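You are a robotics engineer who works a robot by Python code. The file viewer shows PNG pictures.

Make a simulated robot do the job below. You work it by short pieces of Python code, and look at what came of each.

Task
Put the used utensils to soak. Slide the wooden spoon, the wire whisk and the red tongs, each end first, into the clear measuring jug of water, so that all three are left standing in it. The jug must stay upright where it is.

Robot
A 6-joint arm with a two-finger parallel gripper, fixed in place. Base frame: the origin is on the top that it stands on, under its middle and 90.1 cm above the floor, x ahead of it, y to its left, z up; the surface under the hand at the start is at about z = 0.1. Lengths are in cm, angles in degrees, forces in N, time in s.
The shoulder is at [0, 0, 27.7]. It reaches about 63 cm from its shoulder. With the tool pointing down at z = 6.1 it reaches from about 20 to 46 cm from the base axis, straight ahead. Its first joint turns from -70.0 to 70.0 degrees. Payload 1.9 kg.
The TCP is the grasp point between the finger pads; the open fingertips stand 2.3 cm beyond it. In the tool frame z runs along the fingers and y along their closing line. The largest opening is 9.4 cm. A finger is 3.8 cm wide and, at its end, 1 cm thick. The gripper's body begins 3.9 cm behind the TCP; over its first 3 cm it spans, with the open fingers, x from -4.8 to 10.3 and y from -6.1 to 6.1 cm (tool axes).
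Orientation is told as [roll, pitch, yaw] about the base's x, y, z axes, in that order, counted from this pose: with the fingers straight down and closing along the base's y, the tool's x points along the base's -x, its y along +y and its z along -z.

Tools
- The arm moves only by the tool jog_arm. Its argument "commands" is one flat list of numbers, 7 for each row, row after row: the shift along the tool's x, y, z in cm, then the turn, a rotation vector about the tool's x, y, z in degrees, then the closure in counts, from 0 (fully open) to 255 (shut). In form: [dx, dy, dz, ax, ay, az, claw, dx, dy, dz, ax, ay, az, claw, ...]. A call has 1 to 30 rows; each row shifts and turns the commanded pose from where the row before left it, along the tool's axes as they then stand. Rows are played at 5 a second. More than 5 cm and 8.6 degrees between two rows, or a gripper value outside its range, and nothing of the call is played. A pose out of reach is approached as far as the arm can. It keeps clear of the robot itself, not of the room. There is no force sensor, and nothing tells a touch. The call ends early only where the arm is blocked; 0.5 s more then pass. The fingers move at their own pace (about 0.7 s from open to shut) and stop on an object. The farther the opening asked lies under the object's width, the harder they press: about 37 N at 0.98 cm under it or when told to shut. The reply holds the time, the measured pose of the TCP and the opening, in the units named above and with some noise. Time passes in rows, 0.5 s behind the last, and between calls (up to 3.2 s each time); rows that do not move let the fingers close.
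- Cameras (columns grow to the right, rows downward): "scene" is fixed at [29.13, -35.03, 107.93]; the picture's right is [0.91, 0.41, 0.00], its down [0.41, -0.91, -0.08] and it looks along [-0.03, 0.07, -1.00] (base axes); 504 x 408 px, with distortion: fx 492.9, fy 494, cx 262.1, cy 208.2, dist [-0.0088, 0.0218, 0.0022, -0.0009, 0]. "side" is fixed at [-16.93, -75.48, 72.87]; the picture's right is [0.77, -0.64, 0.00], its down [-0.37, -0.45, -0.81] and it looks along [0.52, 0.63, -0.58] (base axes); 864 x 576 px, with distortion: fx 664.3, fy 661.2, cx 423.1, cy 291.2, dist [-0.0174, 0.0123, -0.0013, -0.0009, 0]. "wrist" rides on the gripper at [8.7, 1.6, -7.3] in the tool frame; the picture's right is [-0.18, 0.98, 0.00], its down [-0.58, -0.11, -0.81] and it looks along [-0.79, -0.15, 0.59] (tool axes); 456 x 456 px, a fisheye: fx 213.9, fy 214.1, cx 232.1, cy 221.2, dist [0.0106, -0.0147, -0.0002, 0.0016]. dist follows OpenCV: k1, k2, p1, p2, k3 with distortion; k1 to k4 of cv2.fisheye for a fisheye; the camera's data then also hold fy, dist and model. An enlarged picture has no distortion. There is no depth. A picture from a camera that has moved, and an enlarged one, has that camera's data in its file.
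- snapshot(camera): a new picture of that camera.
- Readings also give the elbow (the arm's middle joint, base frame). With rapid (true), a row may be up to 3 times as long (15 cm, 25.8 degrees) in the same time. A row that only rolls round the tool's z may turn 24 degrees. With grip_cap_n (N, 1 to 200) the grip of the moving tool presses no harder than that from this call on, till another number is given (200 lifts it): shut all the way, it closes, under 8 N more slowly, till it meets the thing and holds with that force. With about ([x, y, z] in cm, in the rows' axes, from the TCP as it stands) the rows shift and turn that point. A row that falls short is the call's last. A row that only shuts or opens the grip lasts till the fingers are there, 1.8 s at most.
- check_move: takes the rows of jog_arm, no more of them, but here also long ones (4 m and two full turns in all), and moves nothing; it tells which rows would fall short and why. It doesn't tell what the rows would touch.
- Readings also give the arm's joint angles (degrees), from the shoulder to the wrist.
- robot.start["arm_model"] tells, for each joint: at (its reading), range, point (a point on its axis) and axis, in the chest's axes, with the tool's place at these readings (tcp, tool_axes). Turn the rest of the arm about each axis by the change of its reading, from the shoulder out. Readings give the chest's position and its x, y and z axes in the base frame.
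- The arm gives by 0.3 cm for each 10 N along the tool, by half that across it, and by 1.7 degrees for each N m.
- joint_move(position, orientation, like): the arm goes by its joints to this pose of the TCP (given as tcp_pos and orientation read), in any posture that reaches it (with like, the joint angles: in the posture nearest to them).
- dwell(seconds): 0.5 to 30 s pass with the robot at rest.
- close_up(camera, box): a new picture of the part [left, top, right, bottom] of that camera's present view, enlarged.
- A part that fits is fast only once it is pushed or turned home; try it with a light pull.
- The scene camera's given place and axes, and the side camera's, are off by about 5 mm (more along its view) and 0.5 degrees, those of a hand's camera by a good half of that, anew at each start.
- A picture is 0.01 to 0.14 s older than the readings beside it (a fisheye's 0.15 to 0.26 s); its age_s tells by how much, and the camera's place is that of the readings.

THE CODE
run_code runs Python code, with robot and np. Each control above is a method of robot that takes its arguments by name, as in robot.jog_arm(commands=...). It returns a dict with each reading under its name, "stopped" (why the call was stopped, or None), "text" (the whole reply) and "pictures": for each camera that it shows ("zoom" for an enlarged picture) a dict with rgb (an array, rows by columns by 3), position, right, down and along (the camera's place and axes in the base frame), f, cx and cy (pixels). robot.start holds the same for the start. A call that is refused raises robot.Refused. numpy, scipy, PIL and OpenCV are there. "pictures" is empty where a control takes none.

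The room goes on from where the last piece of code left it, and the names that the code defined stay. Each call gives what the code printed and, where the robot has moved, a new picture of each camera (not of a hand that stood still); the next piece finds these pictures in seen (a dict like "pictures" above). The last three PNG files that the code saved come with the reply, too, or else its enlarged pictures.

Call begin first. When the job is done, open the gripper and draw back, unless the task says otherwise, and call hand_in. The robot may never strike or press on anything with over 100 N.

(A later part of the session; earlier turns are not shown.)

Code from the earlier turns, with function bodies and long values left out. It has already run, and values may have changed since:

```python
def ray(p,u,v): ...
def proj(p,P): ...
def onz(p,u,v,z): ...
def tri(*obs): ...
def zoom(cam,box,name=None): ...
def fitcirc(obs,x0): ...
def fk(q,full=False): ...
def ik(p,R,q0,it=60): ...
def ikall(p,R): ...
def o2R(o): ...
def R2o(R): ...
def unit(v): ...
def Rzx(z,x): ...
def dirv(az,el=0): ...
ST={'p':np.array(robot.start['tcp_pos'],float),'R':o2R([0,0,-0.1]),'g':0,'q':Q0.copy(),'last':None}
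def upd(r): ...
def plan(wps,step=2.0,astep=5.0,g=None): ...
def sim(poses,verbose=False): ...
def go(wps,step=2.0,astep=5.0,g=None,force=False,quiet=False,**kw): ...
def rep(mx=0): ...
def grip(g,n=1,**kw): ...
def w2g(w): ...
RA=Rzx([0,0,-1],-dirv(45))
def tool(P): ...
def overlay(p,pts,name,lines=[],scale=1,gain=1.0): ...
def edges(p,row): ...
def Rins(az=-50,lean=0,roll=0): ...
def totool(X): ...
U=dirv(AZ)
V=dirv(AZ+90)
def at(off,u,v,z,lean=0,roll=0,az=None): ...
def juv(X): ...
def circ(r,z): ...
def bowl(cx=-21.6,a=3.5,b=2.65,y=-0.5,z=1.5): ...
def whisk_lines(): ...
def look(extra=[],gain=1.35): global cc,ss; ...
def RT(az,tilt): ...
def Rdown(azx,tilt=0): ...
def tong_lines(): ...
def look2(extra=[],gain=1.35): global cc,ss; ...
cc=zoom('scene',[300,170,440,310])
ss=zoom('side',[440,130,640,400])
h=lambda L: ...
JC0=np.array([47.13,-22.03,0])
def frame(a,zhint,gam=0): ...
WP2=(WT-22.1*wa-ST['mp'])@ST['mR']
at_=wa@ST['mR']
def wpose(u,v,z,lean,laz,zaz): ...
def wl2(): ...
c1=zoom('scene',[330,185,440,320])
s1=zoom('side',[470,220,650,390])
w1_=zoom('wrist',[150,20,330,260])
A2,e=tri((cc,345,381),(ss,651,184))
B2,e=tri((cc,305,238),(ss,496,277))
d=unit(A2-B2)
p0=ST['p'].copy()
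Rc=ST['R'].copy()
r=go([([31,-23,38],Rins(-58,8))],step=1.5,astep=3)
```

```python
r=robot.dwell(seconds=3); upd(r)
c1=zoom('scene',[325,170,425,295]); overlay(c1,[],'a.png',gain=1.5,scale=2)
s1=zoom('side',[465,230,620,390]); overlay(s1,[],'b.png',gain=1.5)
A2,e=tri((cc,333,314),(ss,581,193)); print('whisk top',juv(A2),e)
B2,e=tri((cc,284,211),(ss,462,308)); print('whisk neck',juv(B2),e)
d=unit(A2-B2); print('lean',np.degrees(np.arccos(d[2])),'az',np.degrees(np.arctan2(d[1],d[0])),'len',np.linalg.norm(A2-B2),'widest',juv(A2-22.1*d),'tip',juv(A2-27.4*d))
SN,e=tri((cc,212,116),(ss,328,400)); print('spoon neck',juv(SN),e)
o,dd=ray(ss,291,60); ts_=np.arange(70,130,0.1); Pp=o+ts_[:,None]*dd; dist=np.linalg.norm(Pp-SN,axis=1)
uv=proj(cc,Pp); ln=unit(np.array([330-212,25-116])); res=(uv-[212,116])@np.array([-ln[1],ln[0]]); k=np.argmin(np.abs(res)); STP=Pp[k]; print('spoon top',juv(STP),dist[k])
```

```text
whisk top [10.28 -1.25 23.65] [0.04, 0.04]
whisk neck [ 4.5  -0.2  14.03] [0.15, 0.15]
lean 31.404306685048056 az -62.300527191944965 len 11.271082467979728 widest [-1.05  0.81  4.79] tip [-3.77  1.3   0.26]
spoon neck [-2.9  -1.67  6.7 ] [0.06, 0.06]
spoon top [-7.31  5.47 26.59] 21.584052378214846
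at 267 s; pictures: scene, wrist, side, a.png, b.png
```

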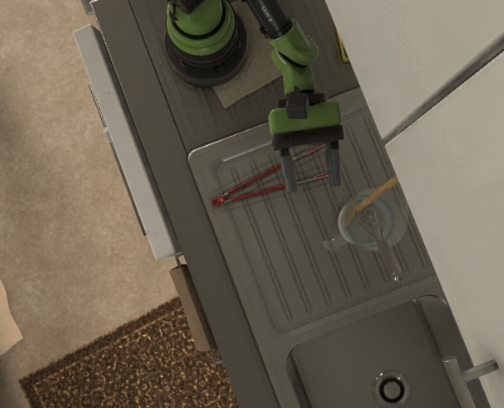

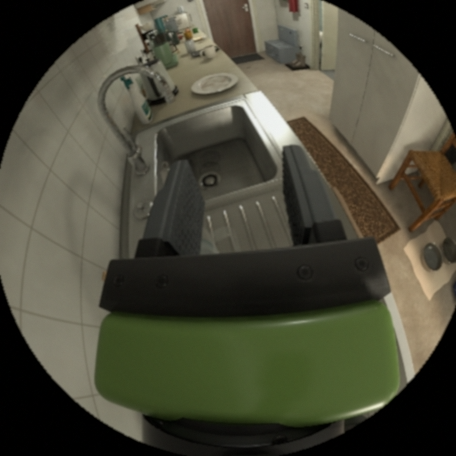

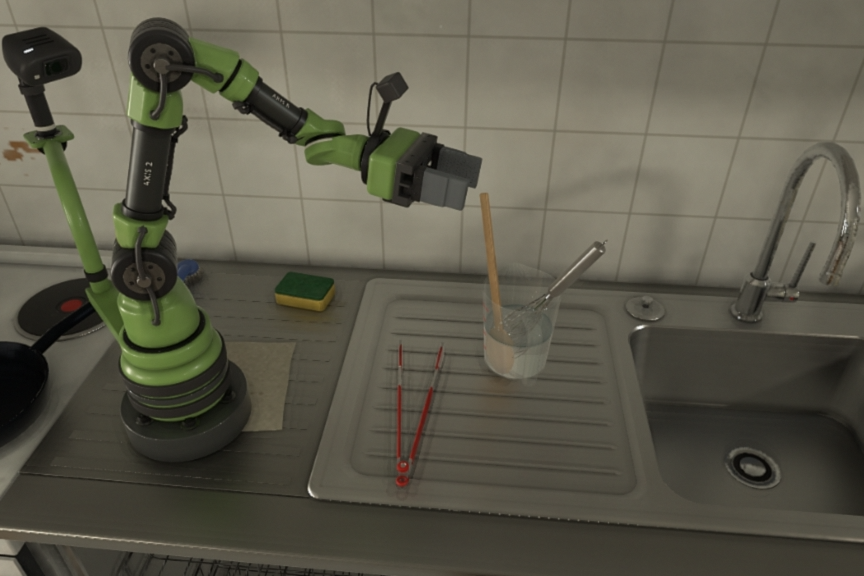

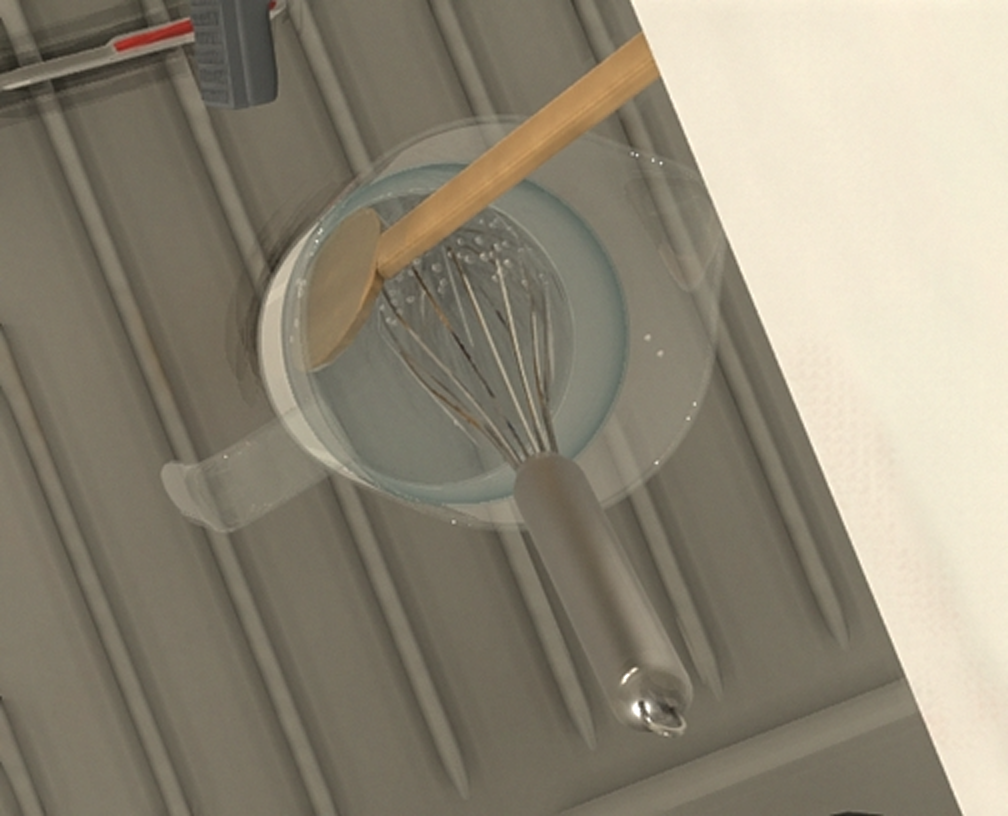

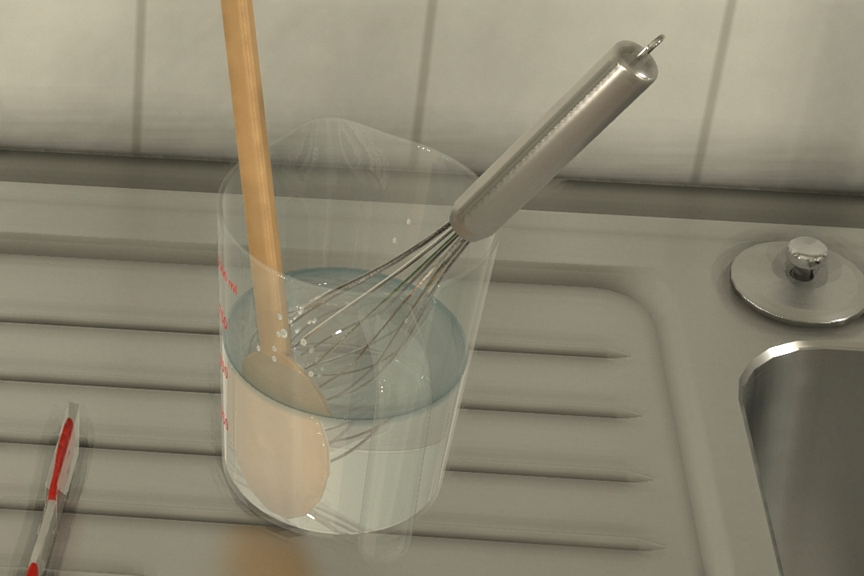

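```python
rim=fitcirc([(c1,h([(490,115),(500,525),(298,320),(660,462),(694,404),(380,160),(610,145)])),(s1,[(218,200),(499,222),(380,292),(285,272),(425,147),(240,165),(238,245)])],[47,-22,14,6]); print('rim',rim)
JC=np.array([*rim[0][:2],0])+[0.04,0,0]; print(JC,np.linalg.norm(JC-JC0))
WTOP,WAX=A2.copy(),d.copy()
be1=onz(c1,375/2,210/2,4.3); be2=onz(c1,314/2,368/2,4.3); print('bowl edges',juv(be1),juv(be2),np.linalg.norm(be1-be2))
sax=unit(STP-SN); BC=SN-3.5*sax; bl=be2-be1; bl=unit(bl-sax*(bl@sax)); bn=np.cross(sax,bl); print('bowl centre',juv(BC))
g=np.array([(a,b) for a in np.linspace(-1,1,15) for b in np.linspace(-1,1,15) if a*a+b*b<=1.02])
SPTS=np.vstack([BC+g[:,:1]*3.6*sax+g[:,1:]*2.7*bl, SN+np.linspace(0,21.5,44)[:,None]*sax])
sprof=np.array([0,0.6,1.5,2.6,4,5.3,6.5,15.8,16.2,27.4]); rprof=np.array([0.3,1.0,1.7,2.2,2.57,2.67,2.6,0.7,1.05,1.05])
def tongpts(s_max=26.4):
    P=[]
    for s in np.arange(0,s_max,0.5):
        hw,th=(1.42,0.33) if s<=5.5 else (0.88,0.2)
        for sg in(-1,1):
            for w in np.linspace(-hw,hw,5):
                for t in(-th,th): P.append([s,sg*(3.45-0.105*s)+t,w])
    return np.array(P)
TPTS=tongpts()
def clear(u,v,z,lean,roll,az):
    R=Rins(az,lean,roll); P=JC+u*U+v*V+[0,0,z]+TPTS@R.T
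    q=P-(WTOP-27.4*WAX); s=q@WAX; rr=np.linalg.norm(q-s[:,None]*WAX,axis=1)
    cw=np.where((s>0)&(s<27.4),rr-np.interp(s,sprof,rprof),9).min()
    m=P[:,2]<14.3; cj=(4.85+0.064*P[m,2]-np.hypot(*(P[m]-JC)[:,:2].T)).min() if m.any() else 9
    cs=np.linalg.norm(P[:,None]-SPTS[None],axis=2).min()-0.45
    return np.array([cw,cj,cs])
res=[]
for az in(-46,-52,-58):
  for u in(1.2,1.5,1.8):
    for v in(-0.2,0,0.2,0.4):
      for lean in(8,10,12):
        for roll in(-4,-2,0,2):
            c=clear(u,v,0.5,lean,roll,az); res.append((c.min(),az,u,v,lean,roll,c))
res.sort(key=lambda x:-x[0])
for x in res[:14]: print(x[1:])
```

```text
rim (array([ 46.76, -21.53,  14.31,   5.91]), np.float64(0.28943524264485365))
[ 46.8  -21.53   0.  ] 0.5964786913491442
bowl edges [-4.58 -0.85  4.3 ] [-0.12 -4.05  4.3 ] 5.491374611733902
bowl centre [-2.13 -2.69  3.48]
(-58, 1.2, 0.2, 10, 2, array([0.01, 0.03, 0.3 ]))
(-58, 1.5, 0, 10, 2, array([ 0.02, -0.02,  0.31]))
(-58, 1.5, 0, 12, 0, array([-0.03, -0.03,  0.33]))
(-58, 1.2, 0.2, 12, 2, array([ 0.  , -0.03,  0.31]))
(-58, 1.2, 0, 12, 2, array([-0.06,  0.06,  0.13]))
(-58, 1.2, 0.2, 12, 0, array([-0.06,  0.03,  0.3 ]))
(-58, 1.2, 0.2, 8, 2, array([-0.07,  0.02,  0.3 ]))
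(-58, 1.5, 0, 8, 2, array([-0.08, -0.02,  0.32]))
(-52, 1.2, 0.4, 8, 2, array([-0.09, -0.06,  0.55]))
(-52, 1.5, 0.2, 12, 0, array([-0.1 , -0.07,  0.57]))
(-58, 1.8, -0.2, 10, 0, array([-0.09, -0.1 ,  0.35]))
(-58, 1.8, -0.2, 8, 2, array([-0.05, -0.1 ,  0.34]))
(-52, 1.8, 0, 8, 2, array([-0.11, -0.09,  0.63]))
(-52, 1.5, 0.2, 8, 2, array([-0.12, -0.06,  0.56]))
at 267 s; pictures: none, as the robot has not moved
```

```python
r=go([([22,-26,26],RA),([17,-30,9.5],RA)],step=2.0,astep=5,g=w2g(4.5))
wt=zoom('wrist',[140,40,340,250],'a.png'); st=zoom('side',[350,400,470,520],'b.png')
```

```text
t 273.8 tcp [ 16.75 -30.05   9.86] err [-0.25 -0.05  0.36] aerr [-0.28  0.28  0.2 ] w 4.49 q [  61.   50.   97.  -10.   38. -115.] maxdq 8
at 274 s; pictures: scene, wrist, side, a.png, b.png
```

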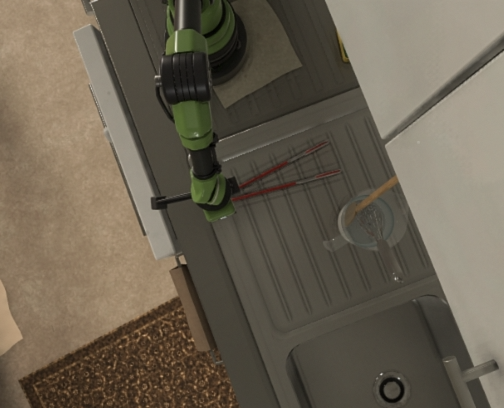

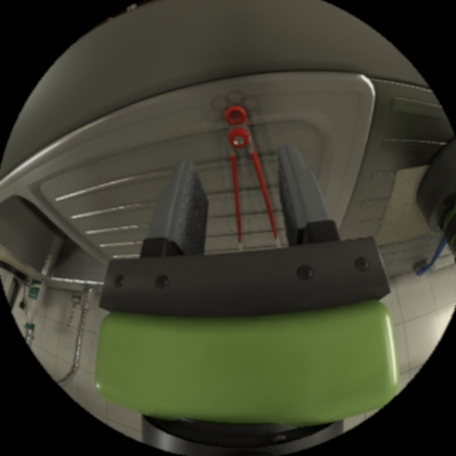

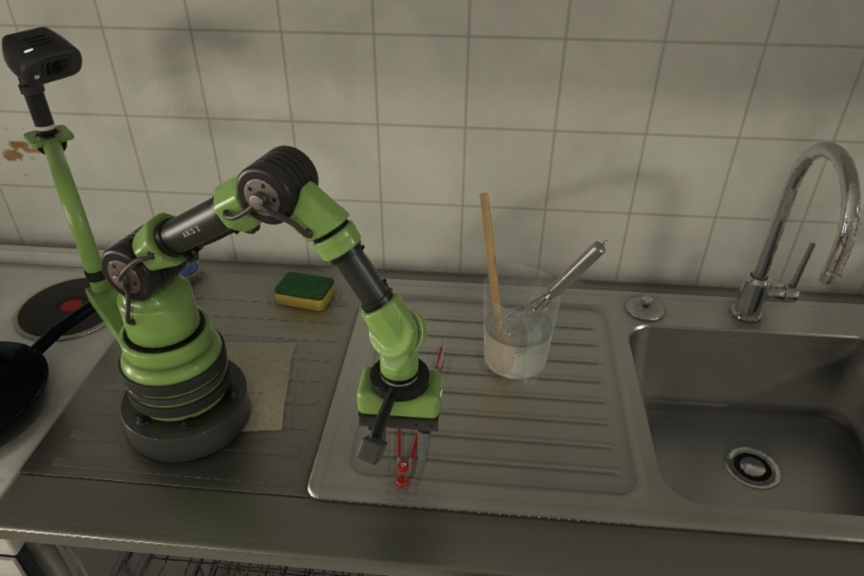

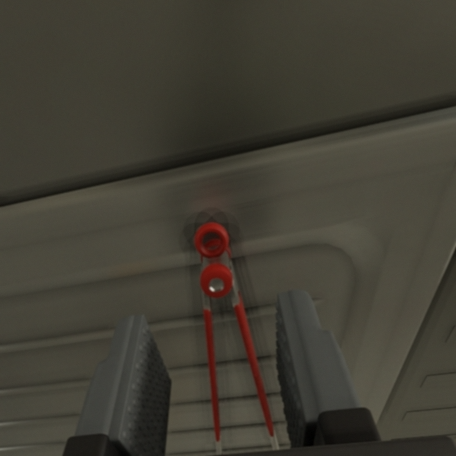

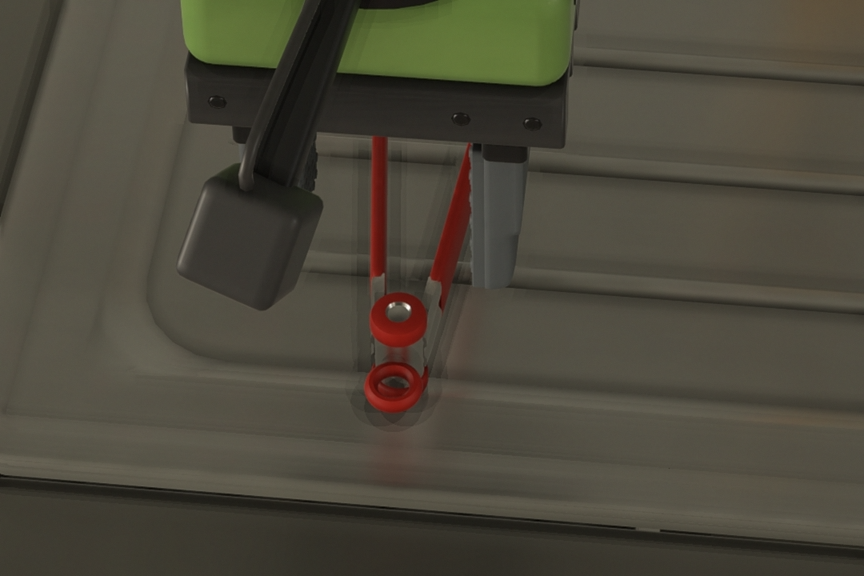

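```python
cor=-0.33*ST['mR'][:,1]
hh=onz(wt,216.5,285,2.85)+cor; a=onz(wt,218,441,2.0)+cor; b=onz(wt,272,436,2.0)+cor
print(hh,(a+b)/2,np.degrees(np.arctan2(*(((a+b)/2-hh)[[1,0]]))), onz(st,398,311,2.85))
pH=hh-1.05*dirv(45); pH[2]=2.75
RH=Rdown(224.8,0)
r=go([(pH+[0.15,0.05,3],RH),(pH+[0.15,0.05,0],RH)],step=0.7)
st=zoom('side',[350,400,470,520],'a.png')
grip(w2g(2.6),2,grip_cap_n=7); grip(255,5); grip(255,2,grip_cap_n=14)
wt=zoom('wrist',[140,40,340,250],'b.png')
ct=zoom('scene',[200,105,350,225],'c.png')
```

```text
[ 16.84 -29.83   2.85] [ 28.36 -18.18   2.  ] 45.32505787989289 [ 17.62 -29.29   2.85]
t 276.4 tcp [ 16.11 -30.64   3.01] err [-0.14 -0.12  0.26] aerr [-0.28  0.14  0.3 ] w 4.49 q [  62.   63.   93.   -8.   28. -113.] maxdq 2
t 278.0 tcp [ 16.11 -30.64   3.  ] err [-0.14 -0.12  0.25] aerr [-0.35  0.07  0.3 ] w 2.6 q [  62.   63.   93.   -8.   28. -113.] maxdq 0
t 279.8 tcp [ 16.11 -30.64   3.01] err [-0.14 -0.12  0.26] aerr [-0.35  0.07  0.3 ] w 1.74 q [  62.   63.   93.   -8.   28. -113.] maxdq 0
t 280.3 tcp [ 16.11 -30.64   3.01] err [-0.14 -0.12  0.26] aerr [-0.35  0.07  0.3 ] w 1.73 q [  62.   63.   93.   -8.   28. -113.] maxdq 0
at 280 s; pictures: scene, wrist, side, a.png, b.png, c.png
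```

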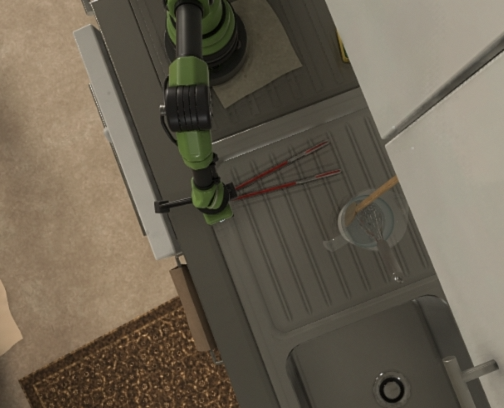

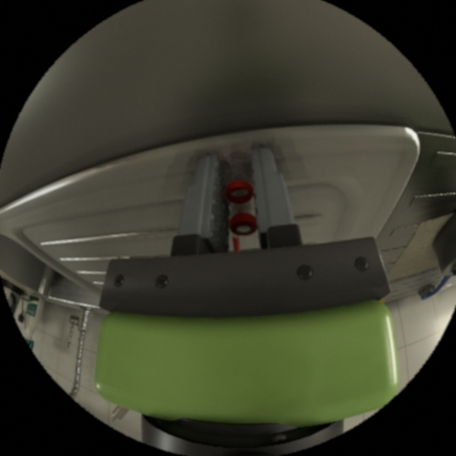

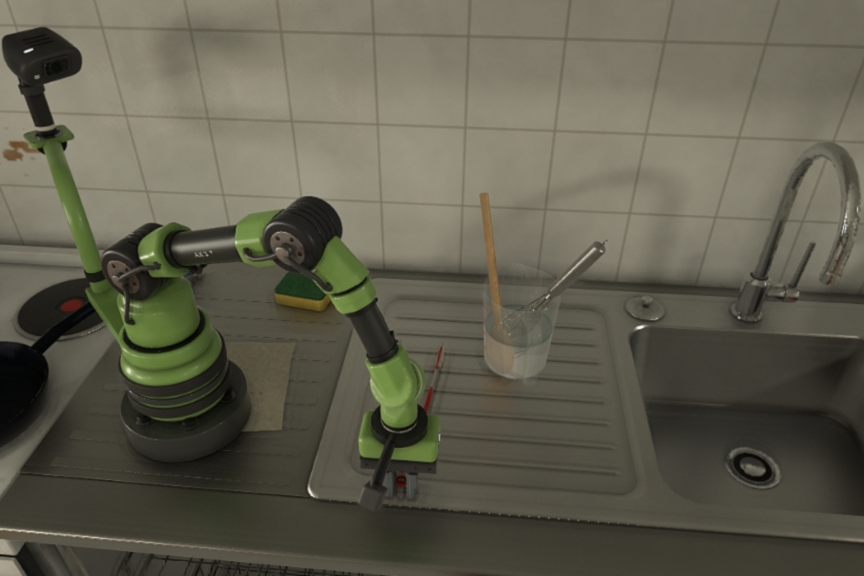

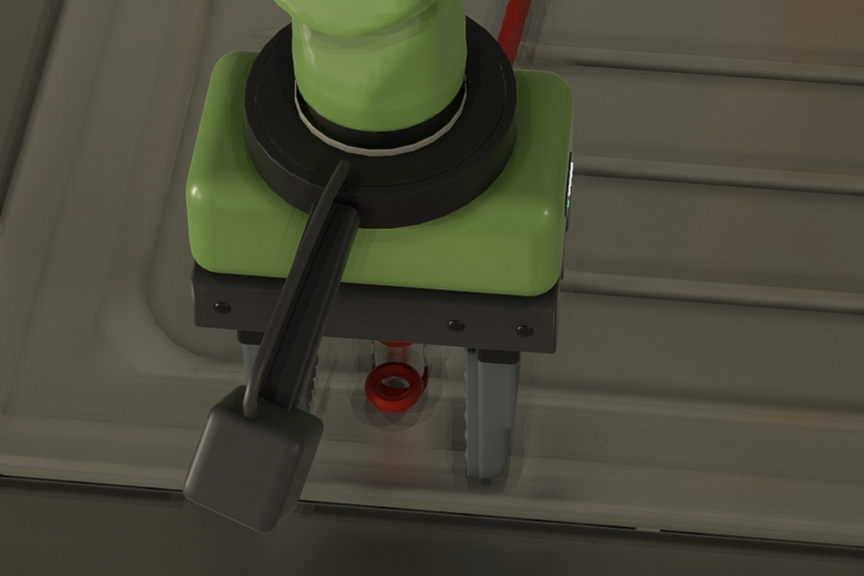

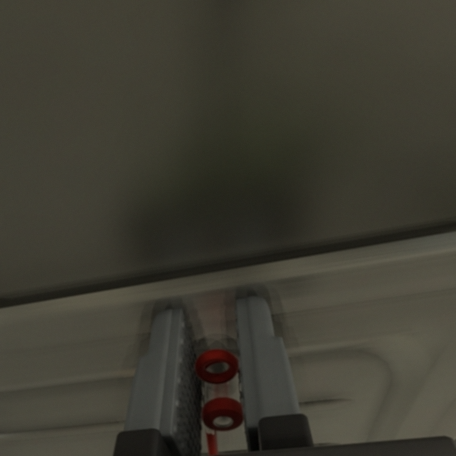

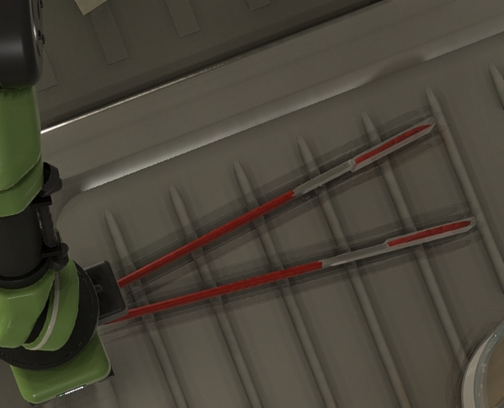

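```python
grip(255,3,grip_cap_n=30)
w_a=zoom('wrist',[190,130,290,260],'a.png')
r=go([(pH+[0.15,0.05,2.3],RH)],step=0.4)
r=robot.dwell(seconds=1.5); upd(r); rep()
w_b=zoom('wrist',[190,130,290,260],'b.png')
ct=zoom('scene',[200,105,350,225],'c.png')
```

```text
t 281.0 tcp [ 16.11 -30.64   3.01] err [-0.14 -0.12  0.26] aerr [-0.21  0.35  0.4 ] w 1.7 q [  62.   63.   93.   -8.   28. -113.] maxdq 0
t 282.6 tcp [ 16.2  -30.69   5.11] err [-0.05 -0.17  0.06] aerr [-0.57  0.42  0.4 ] w 1.7 q [  62.   59.   94.   -9.   31. -114.] maxdq 1
t 284.1 tcp [ 16.2  -30.69   5.1 ] err [-0.05 -0.17  0.05] aerr [-0.57  0.42  0.3 ] w 1.7 q [  62.   59.   94.   -9.   31. -114.] maxdq 0
at 284 s; pictures: scene, wrist, side, a.png, b.png, c.png
```

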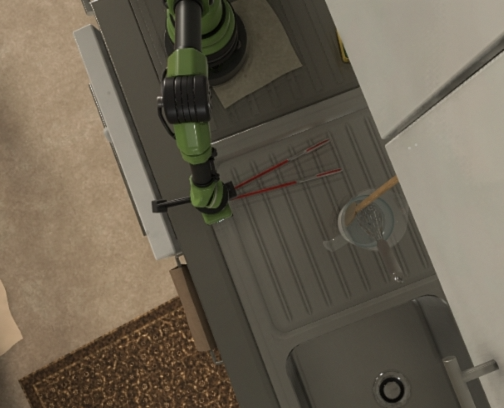

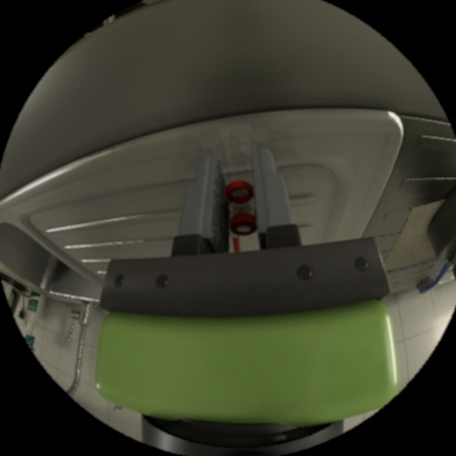

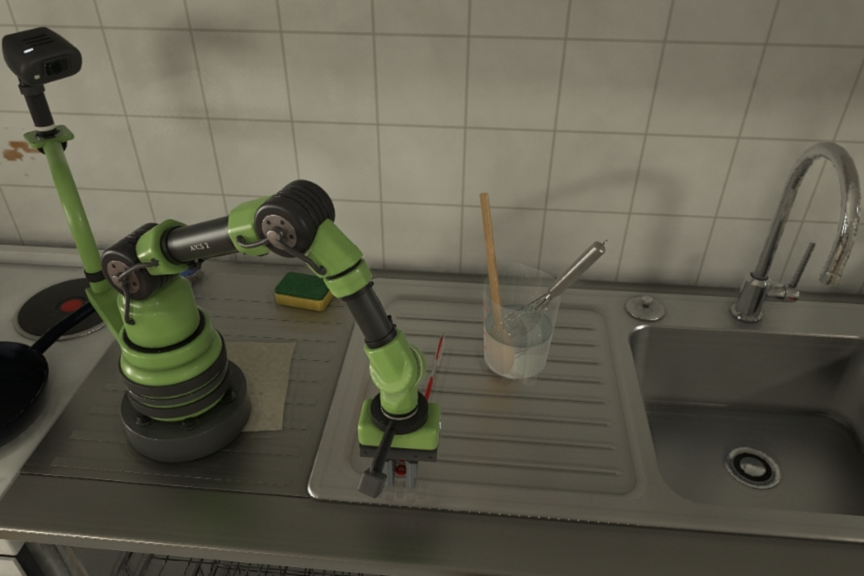

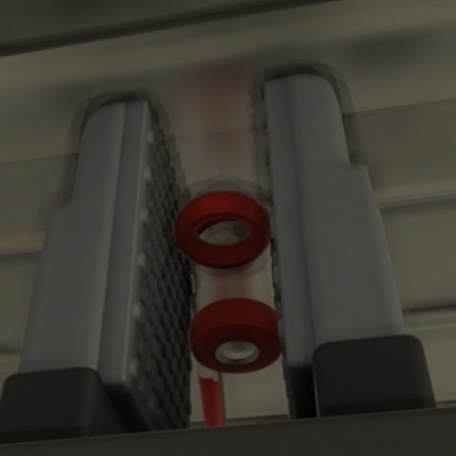

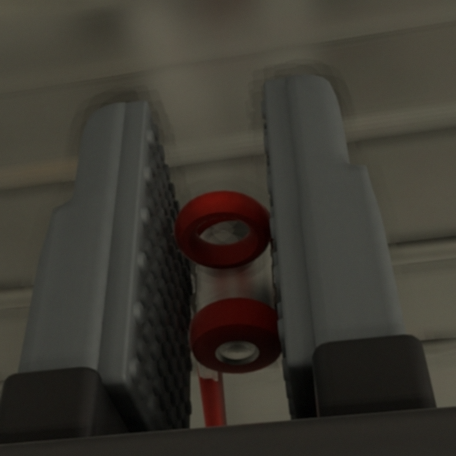

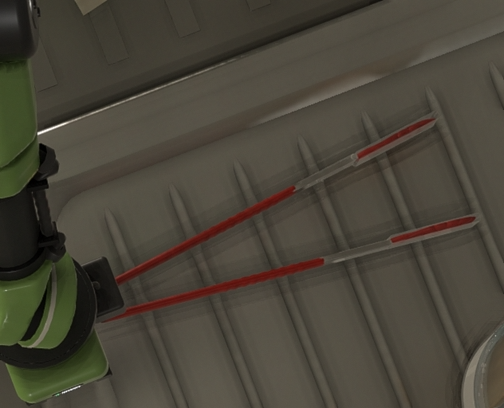

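```python
TQ=np.array([-27.4,-0.3,1.6])
OBS=np.vstack([SPTS,WTOP-np.linspace(-2,12,20)[:,None]*WAX,circ(5.95,14.2),circ(5.5,8)])
def mind(poses):
    m=99;mz=99
    for p,R in poses:
        P=p+(TPTS[::7]+TQ)@R.T
        m=min(m,np.linalg.norm(P[:,None]-OBS[None],axis=2).min()); mz=min(mz,P[:,2].min())
    return m,mz
wps=[([17,-27,33],RH),at(TQ,-9,-10,17.5,0,0,az=-56)]
rows,poses=plan(wps,1.6,3.5); print(sim(poses),mind(poses),len(rows))
assert mind(poses)[0]>2.5
r=go(wps,step=1.6,astep=3.5)
c9=zoom('scene',[275,150,385,240],'a.png')
s11=zoom('side',[380,85,590,335],'b.png')
```

```text
(True, np.float64(5.223357726222176), array([  13.72,    5.49,  114.98, -134.91,   58.88,  -64.6 ])) (np.float64(5.353248426203364), np.float64(3.5827777777777747)) 51
t 295.3 tcp [ 32.33 -19.15  45.01] err [0.1  0.29 0.11] aerr [-0.11  0.39  0.6 ] w 1.67 q [  13.    5.  115. -135.   59.  -65.] maxdq 5
at 295 s; pictures: scene, wrist, side, a.png, b.png
```

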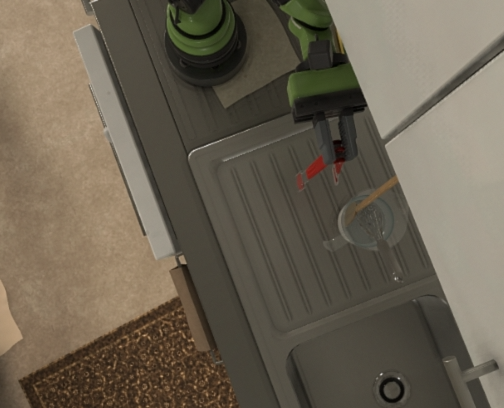

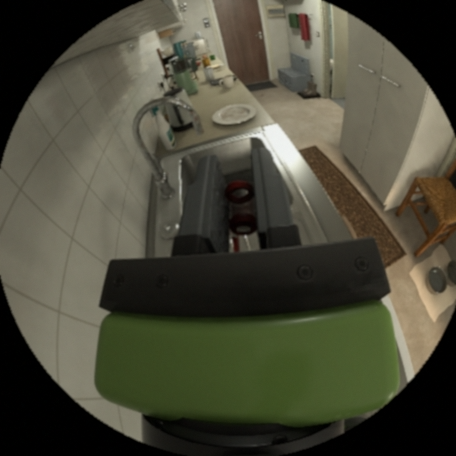

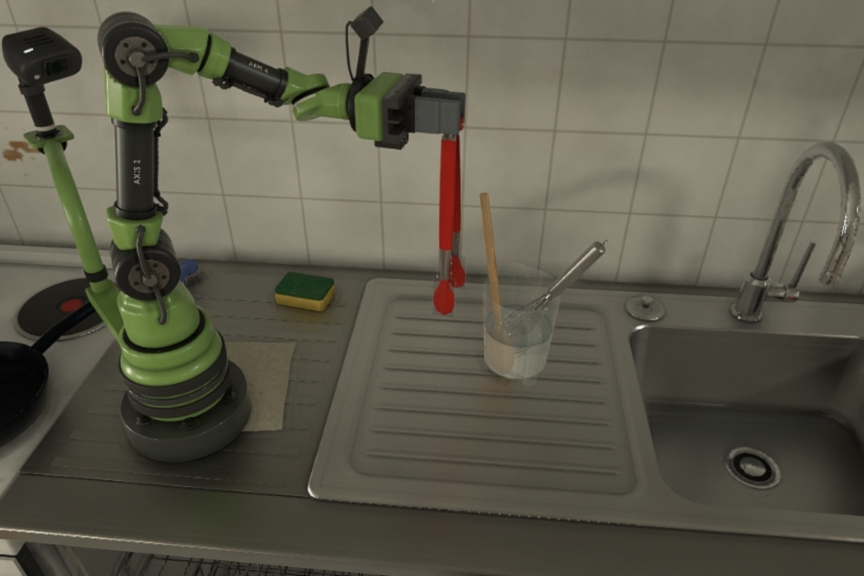

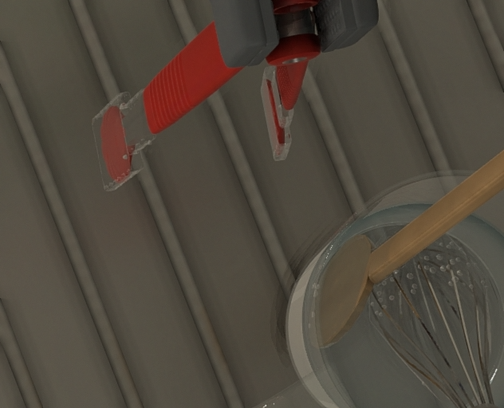

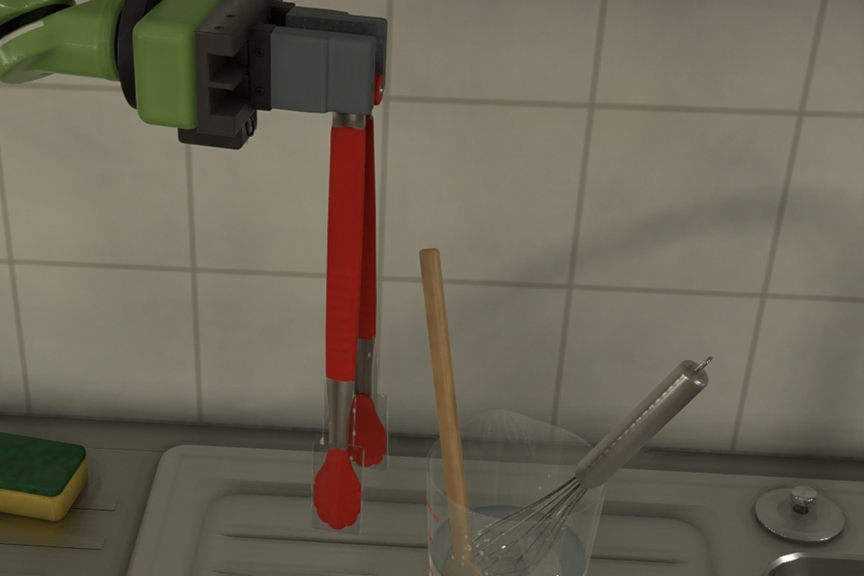

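```python
X1,e1=tri((c9,113,146),(s11,337,497)); X2,e2=tri((c9,274,117),(s11,365,436)); print(totool(X1),e1,totool(X2),e2,np.linalg.norm(X1-X2))
BM=(totool(X1)+totool(X2))/2; print('mid',BM)
HG3=np.array([-1.1,-0.4,1.35]); ta=unit(HG3-BM); print(ta); TQ=BM-2.35*ta; print(TQ)
wps=[at(TQ,-1,-7.5,17.5,2,0,az=-56),at(TQ,1.3,-3,17.5,4,0,az=-56),at(TQ,1.6,0.1,17,6,0,az=-55)]
rows,poses=plan(wps,1.0,2); print(sim(poses),mind(poses))
for z,ln in((14,7),(11,8),(8,9),(5,10),(3,10),(1.5,10),(0.5,10)):
    p,R=at(TQ,1.45,0.1,z,ln,1,az=-56); q,e=ik(p,R,ST['q']); print(z,clear(1.45,0.1,z,ln,1,-56),q.round(0),round(e,2),'spoon top in tool',(STP-p)@R)
```

```text
[-25.43   2.73   1.29] [0.13, 0.13] [-25.3   -3.79   1.36] [0.17, 0.17] 6.512756712790672
mid [-25.36  -0.53   1.33]
[1.   0.01 0.  ]
[-27.71  -0.54   1.33]
(True, np.float64(5.107204907987963), array([  15.46,   45.23,   44.94,  -92.92,   46.4 , -109.06])) (np.float64(3.188299117753015), np.float64(16.925784791079984))
14 [2.38 0.84 4.78] [  15.   47.   48.  -98.   48. -103.] 0.0 spoon top in tool [-16.24  -5.22  -9.22]
11 [1.38 0.65 3.99] [  15.   49.   52. -104.   47.  -95.] 0.0 spoon top in tool [-13.46  -5.17  -9.84]
8 [0.55 0.46 1.85] [  16.   52.   55. -108.   46.  -88.] 0.0 spoon top in tool [-10.69  -5.12 -10.55]
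5 [-0.05  0.27 -0.13] [  16.   55.   56. -112.   46.  -82.] 0.0 spoon top in tool [ -7.95  -5.07 -11.37]
3 [-0.09  0.14  0.02] [  16.   57.   58. -117.   47.  -76.] 0.0 spoon top in tool [ -5.98  -5.03 -11.72]
1.5 [-0.08  0.04  0.25] [  16.   58.   60. -120.   48.  -73.] 0.0 spoon top in tool [ -4.5   -5.01 -11.98]
0.5 [-0.07 -0.02  0.39] [  16.   59.   60. -122.   49.  -70.] 0.0 spoon top in tool [ -3.52  -4.99 -12.15]
at 295 s; pictures: none, as the robot has not moved
```

```python
best={}
for z in (8,6.5,5,3.5,2,0.6):
    res=[]
    for u in (1.2,1.45,1.7,1.95,2.2):
        for v in (-0.15,0,0.15,0.3,0.45):
            for lean,roll in ((10,0),(10,2),(8,2),(11.5,1)):
                c=clear(u,v,z,lean,roll,-55); res.append((round(c.min(),2),u,v,lean,roll,c))
    res.sort(key=lambda x:-x[0]); best[z]=res[0]; print(z,res[0],res[1])
r=go(wps,step=1.0,astep=2)
r=go([at(TQ,1.9,0.1,10,9,1,az=-55)],step=0.6,astep=1)
def tl3():
    L=[]
    for sg in(-1,1):
        t=np.linspace(0,2*np.pi,30)[:,None]
        L.append(tool(BM+[0,sg*3.25,0]+2.35*np.cos(t)*ta+1.4*np.sin(t)*np.array([0,0,1.])))
    return L+[circ(5.93,14.1)]
look(tl3())
```

```text
8 (np.float64(0.58), 1.2, 0.15, 10, 0, array([0.58, 0.59, 1.72])) (np.float64(0.56), 1.2, 0.15, 11.5, 1, array([0.56, 0.59, 1.8 ]))
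6.5 (np.float64(0.29), 1.2, 0.3, 10, 0, array([0.29, 0.37, 0.54])) (np.float64(0.29), 1.2, 0.3, 11.5, 1, array([0.29, 0.37, 0.61]))
5 (np.float64(0.06), 1.7, 0.15, 10, 2, array([0.06, 0.07, 0.19])) (np.float64(0.05), 1.7, 0.15, 10, 0, array([0.05, 0.09, 0.17]))
3.5 (np.float64(0.06), 1.2, 0.45, 10, 2, array([0.14, 0.06, 0.09])) (np.float64(0.06), 1.2, 0.45, 11.5, 1, array([0.13, 0.06, 0.1 ]))
2 (np.float64(-0.02), 1.2, 0.3, 10, 2, array([-0.02,  0.08,  0.2 ])) (np.float64(-0.03), 1.2, 0.3, 11.5, 1, array([-0.03,  0.08,  0.2 ]))
0.6 (np.float64(-0.0), 1.2, 0.3, 10, 2, array([-0.  , -0.  ,  0.41])) (np.float64(-0.01), 1.2, 0.3, 11.5, 1, array([-0.01, -0.  ,  0.41]))
t 299.7 tcp [ 48.3  -24.03  44.57] err [-0.02  0.31 -0.13] aerr [-0.62 -0.    0.22] w 1.67 q [  15.   44.   47.  -95.   46. -106.] maxdq 5
t 302.8 tcp [ 49.78 -25.27  37.55] err [ 0.05  0.21 -0.04] aerr [-0.29  0.52  0.45] w 1.67 q [  16.   51.   51. -102.   44.  -95.] maxdq 2
at 303 s; pictures: scene, wrist, side, b.png, c.png
```

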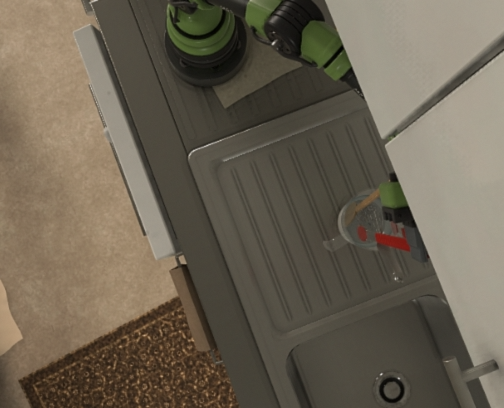

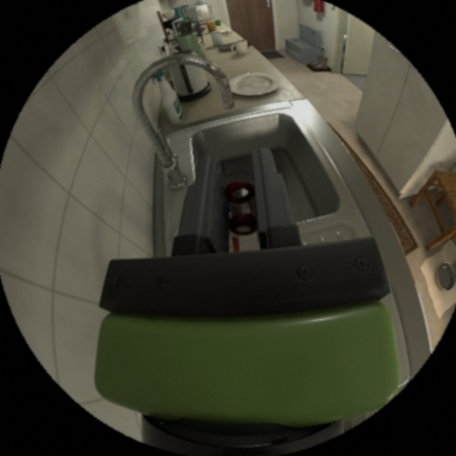

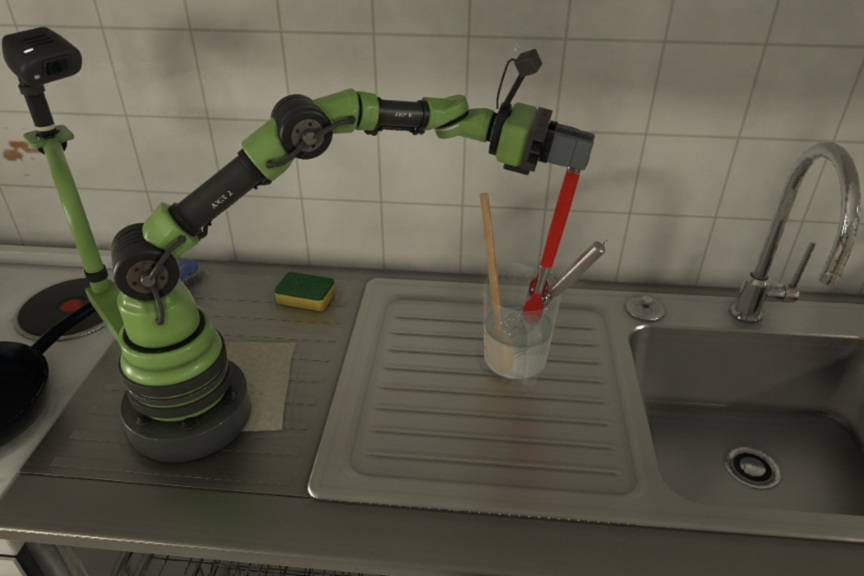

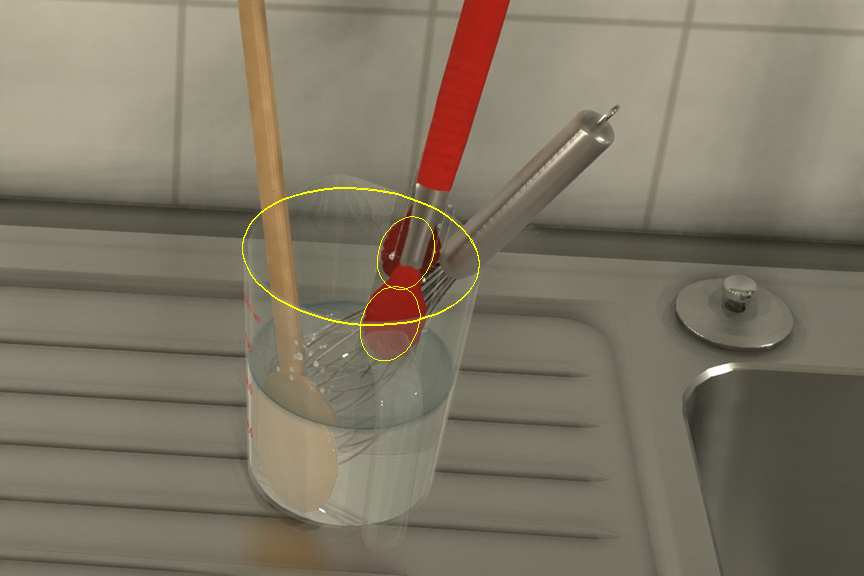

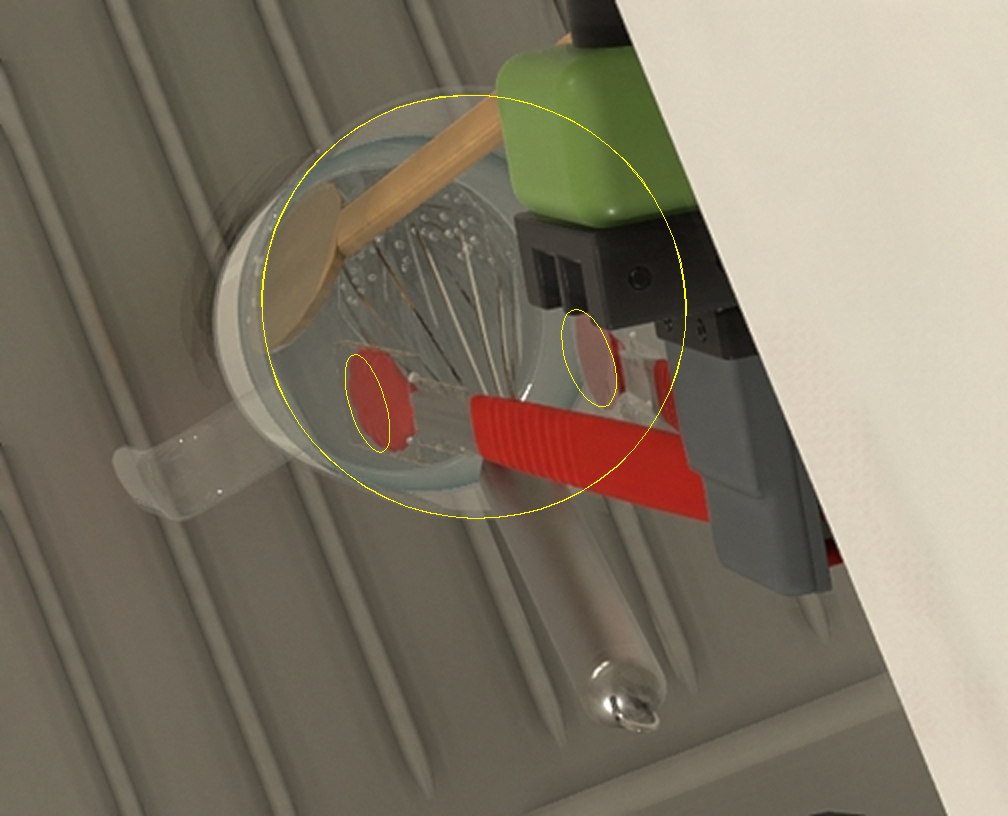

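```python
X1,e1=tri((cc,377/2,399/2),(ss,394,320)); X2,e2=tri((cc,597/2,356/2),(ss,410,249)); print(juv(X1),e1,juv(X2),e2)
mid=(X1+X2)/2; BMc=(mid-ST['p'])@ST['R']; print(BMc,BM)
TQc=TQ+np.array([0,1,1])*(BMc-BM); print(TQc)
grip(255,2,grip_cap_n=12)
r=go([at(TQc,1.5,0.2,7,10,1,az=-55),at(TQc,1.65,0.15,5,10,1.5,az=-55),at(TQc,1.55,0.2,4,10,1.5,az=-55)],step=0.3,astep=0.7)
look(tl3())
```

```text
[ 2.05 -2.93 12.39] [0.1, 0.1] [ 2.35  3.48 12.31] [0.08, 0.08]
[-25.35  -0.69   1.24] [-25.36  -0.53   1.33]
[-27.71  -0.71   1.24]
t 303.2 tcp [ 49.78 -25.28  37.54] err [ 0.05  0.2  -0.05] aerr [-0.36  0.45  0.45] w 1.71 q [  16.   51.   51. -102.   44.  -95.] maxdq 0
t 308.2 tcp [ 50.   -25.25  31.47] err [ 0.01  0.32 -0.05] aerr [-0.31  0.3   0.24] w 1.72 q [  16.   56.   58. -116.   46.  -78.] maxdq 1
at 308 s; pictures: scene, wrist, side, b.png, c.png
```

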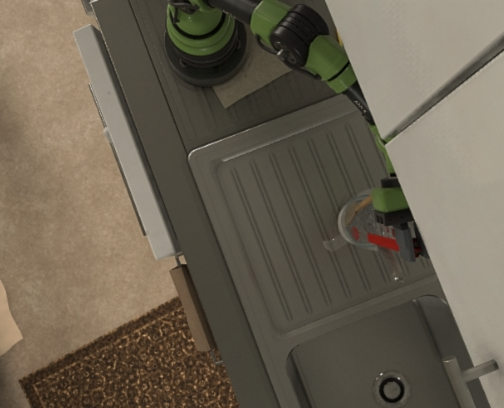

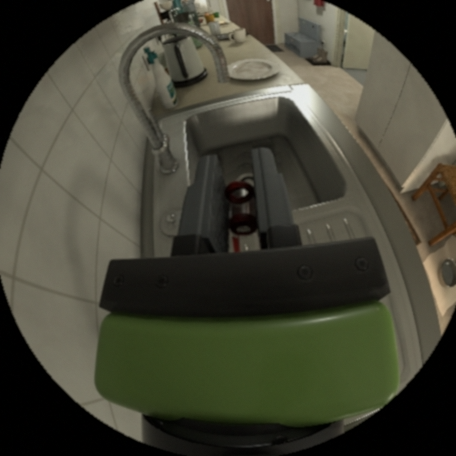

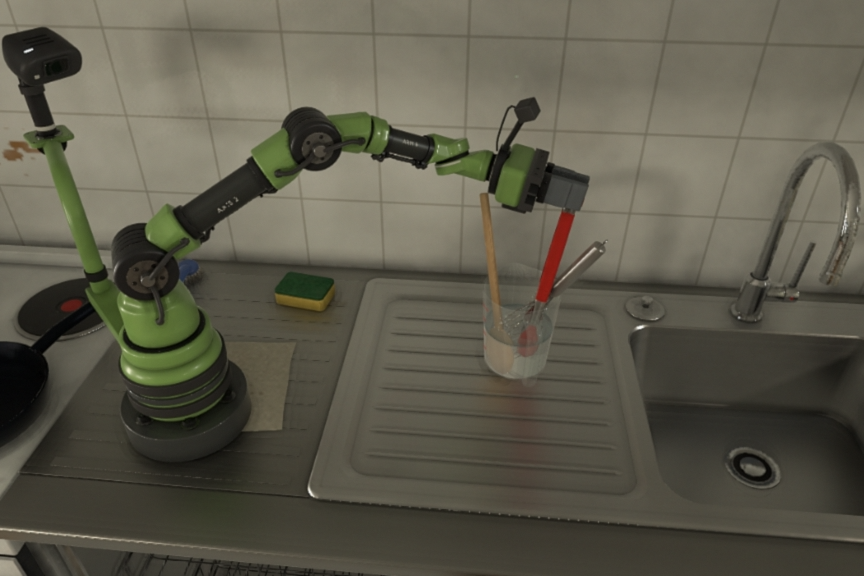

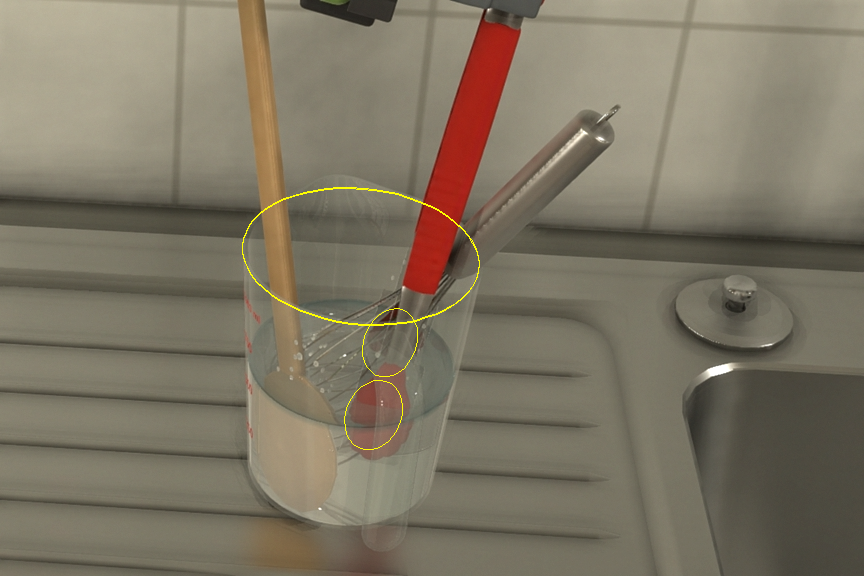

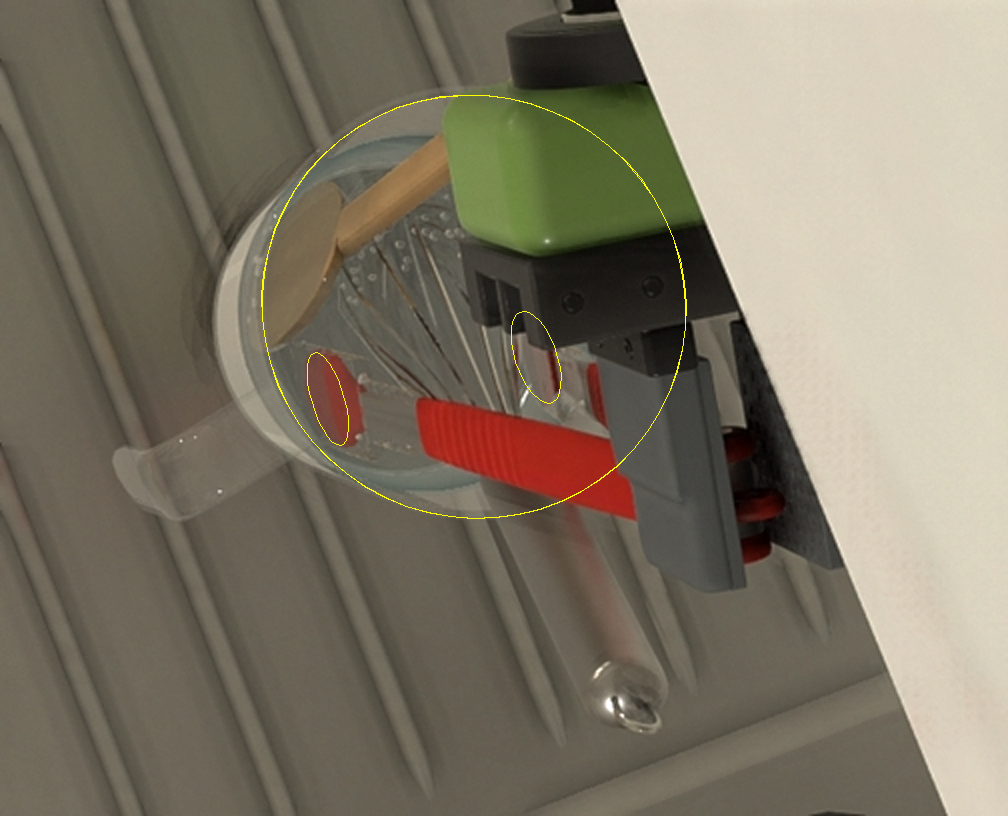

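```python
grip(255,2,grip_cap_n=8); grip(255,2,grip_cap_n=5)
r=go([at(TQc,1.45,0.1,2.8,10.5,1,az=-55),at(TQc,1.35,0.05,1.7,11,1,az=-55)],step=0.2,astep=0.5)
look(tl3())
```

```text
t 308.6 tcp [ 50.   -25.25  31.44] err [ 0.01  0.32 -0.08] aerr [-0.31  0.3   0.24] w 1.74 q [  16.   56.   58. -116.   46.  -78.] maxdq 0
t 309.1 tcp [ 50.   -25.25  31.44] err [ 0.01  0.32 -0.08] aerr [-0.31  0.3   0.34] w 1.74 q [  16.   56.   58. -116.   46.  -78.] maxdq 0
t 312.2 tcp [ 49.67 -25.74  29.  ] err [-0.15  0.29 -0.15] aerr [-0.21  0.17  0.33] w 1.75 q [  17.   58.   60. -120.   46.  -72.] maxdq 1
at 312 s; pictures: scene, wrist, side, b.png, c.png
```

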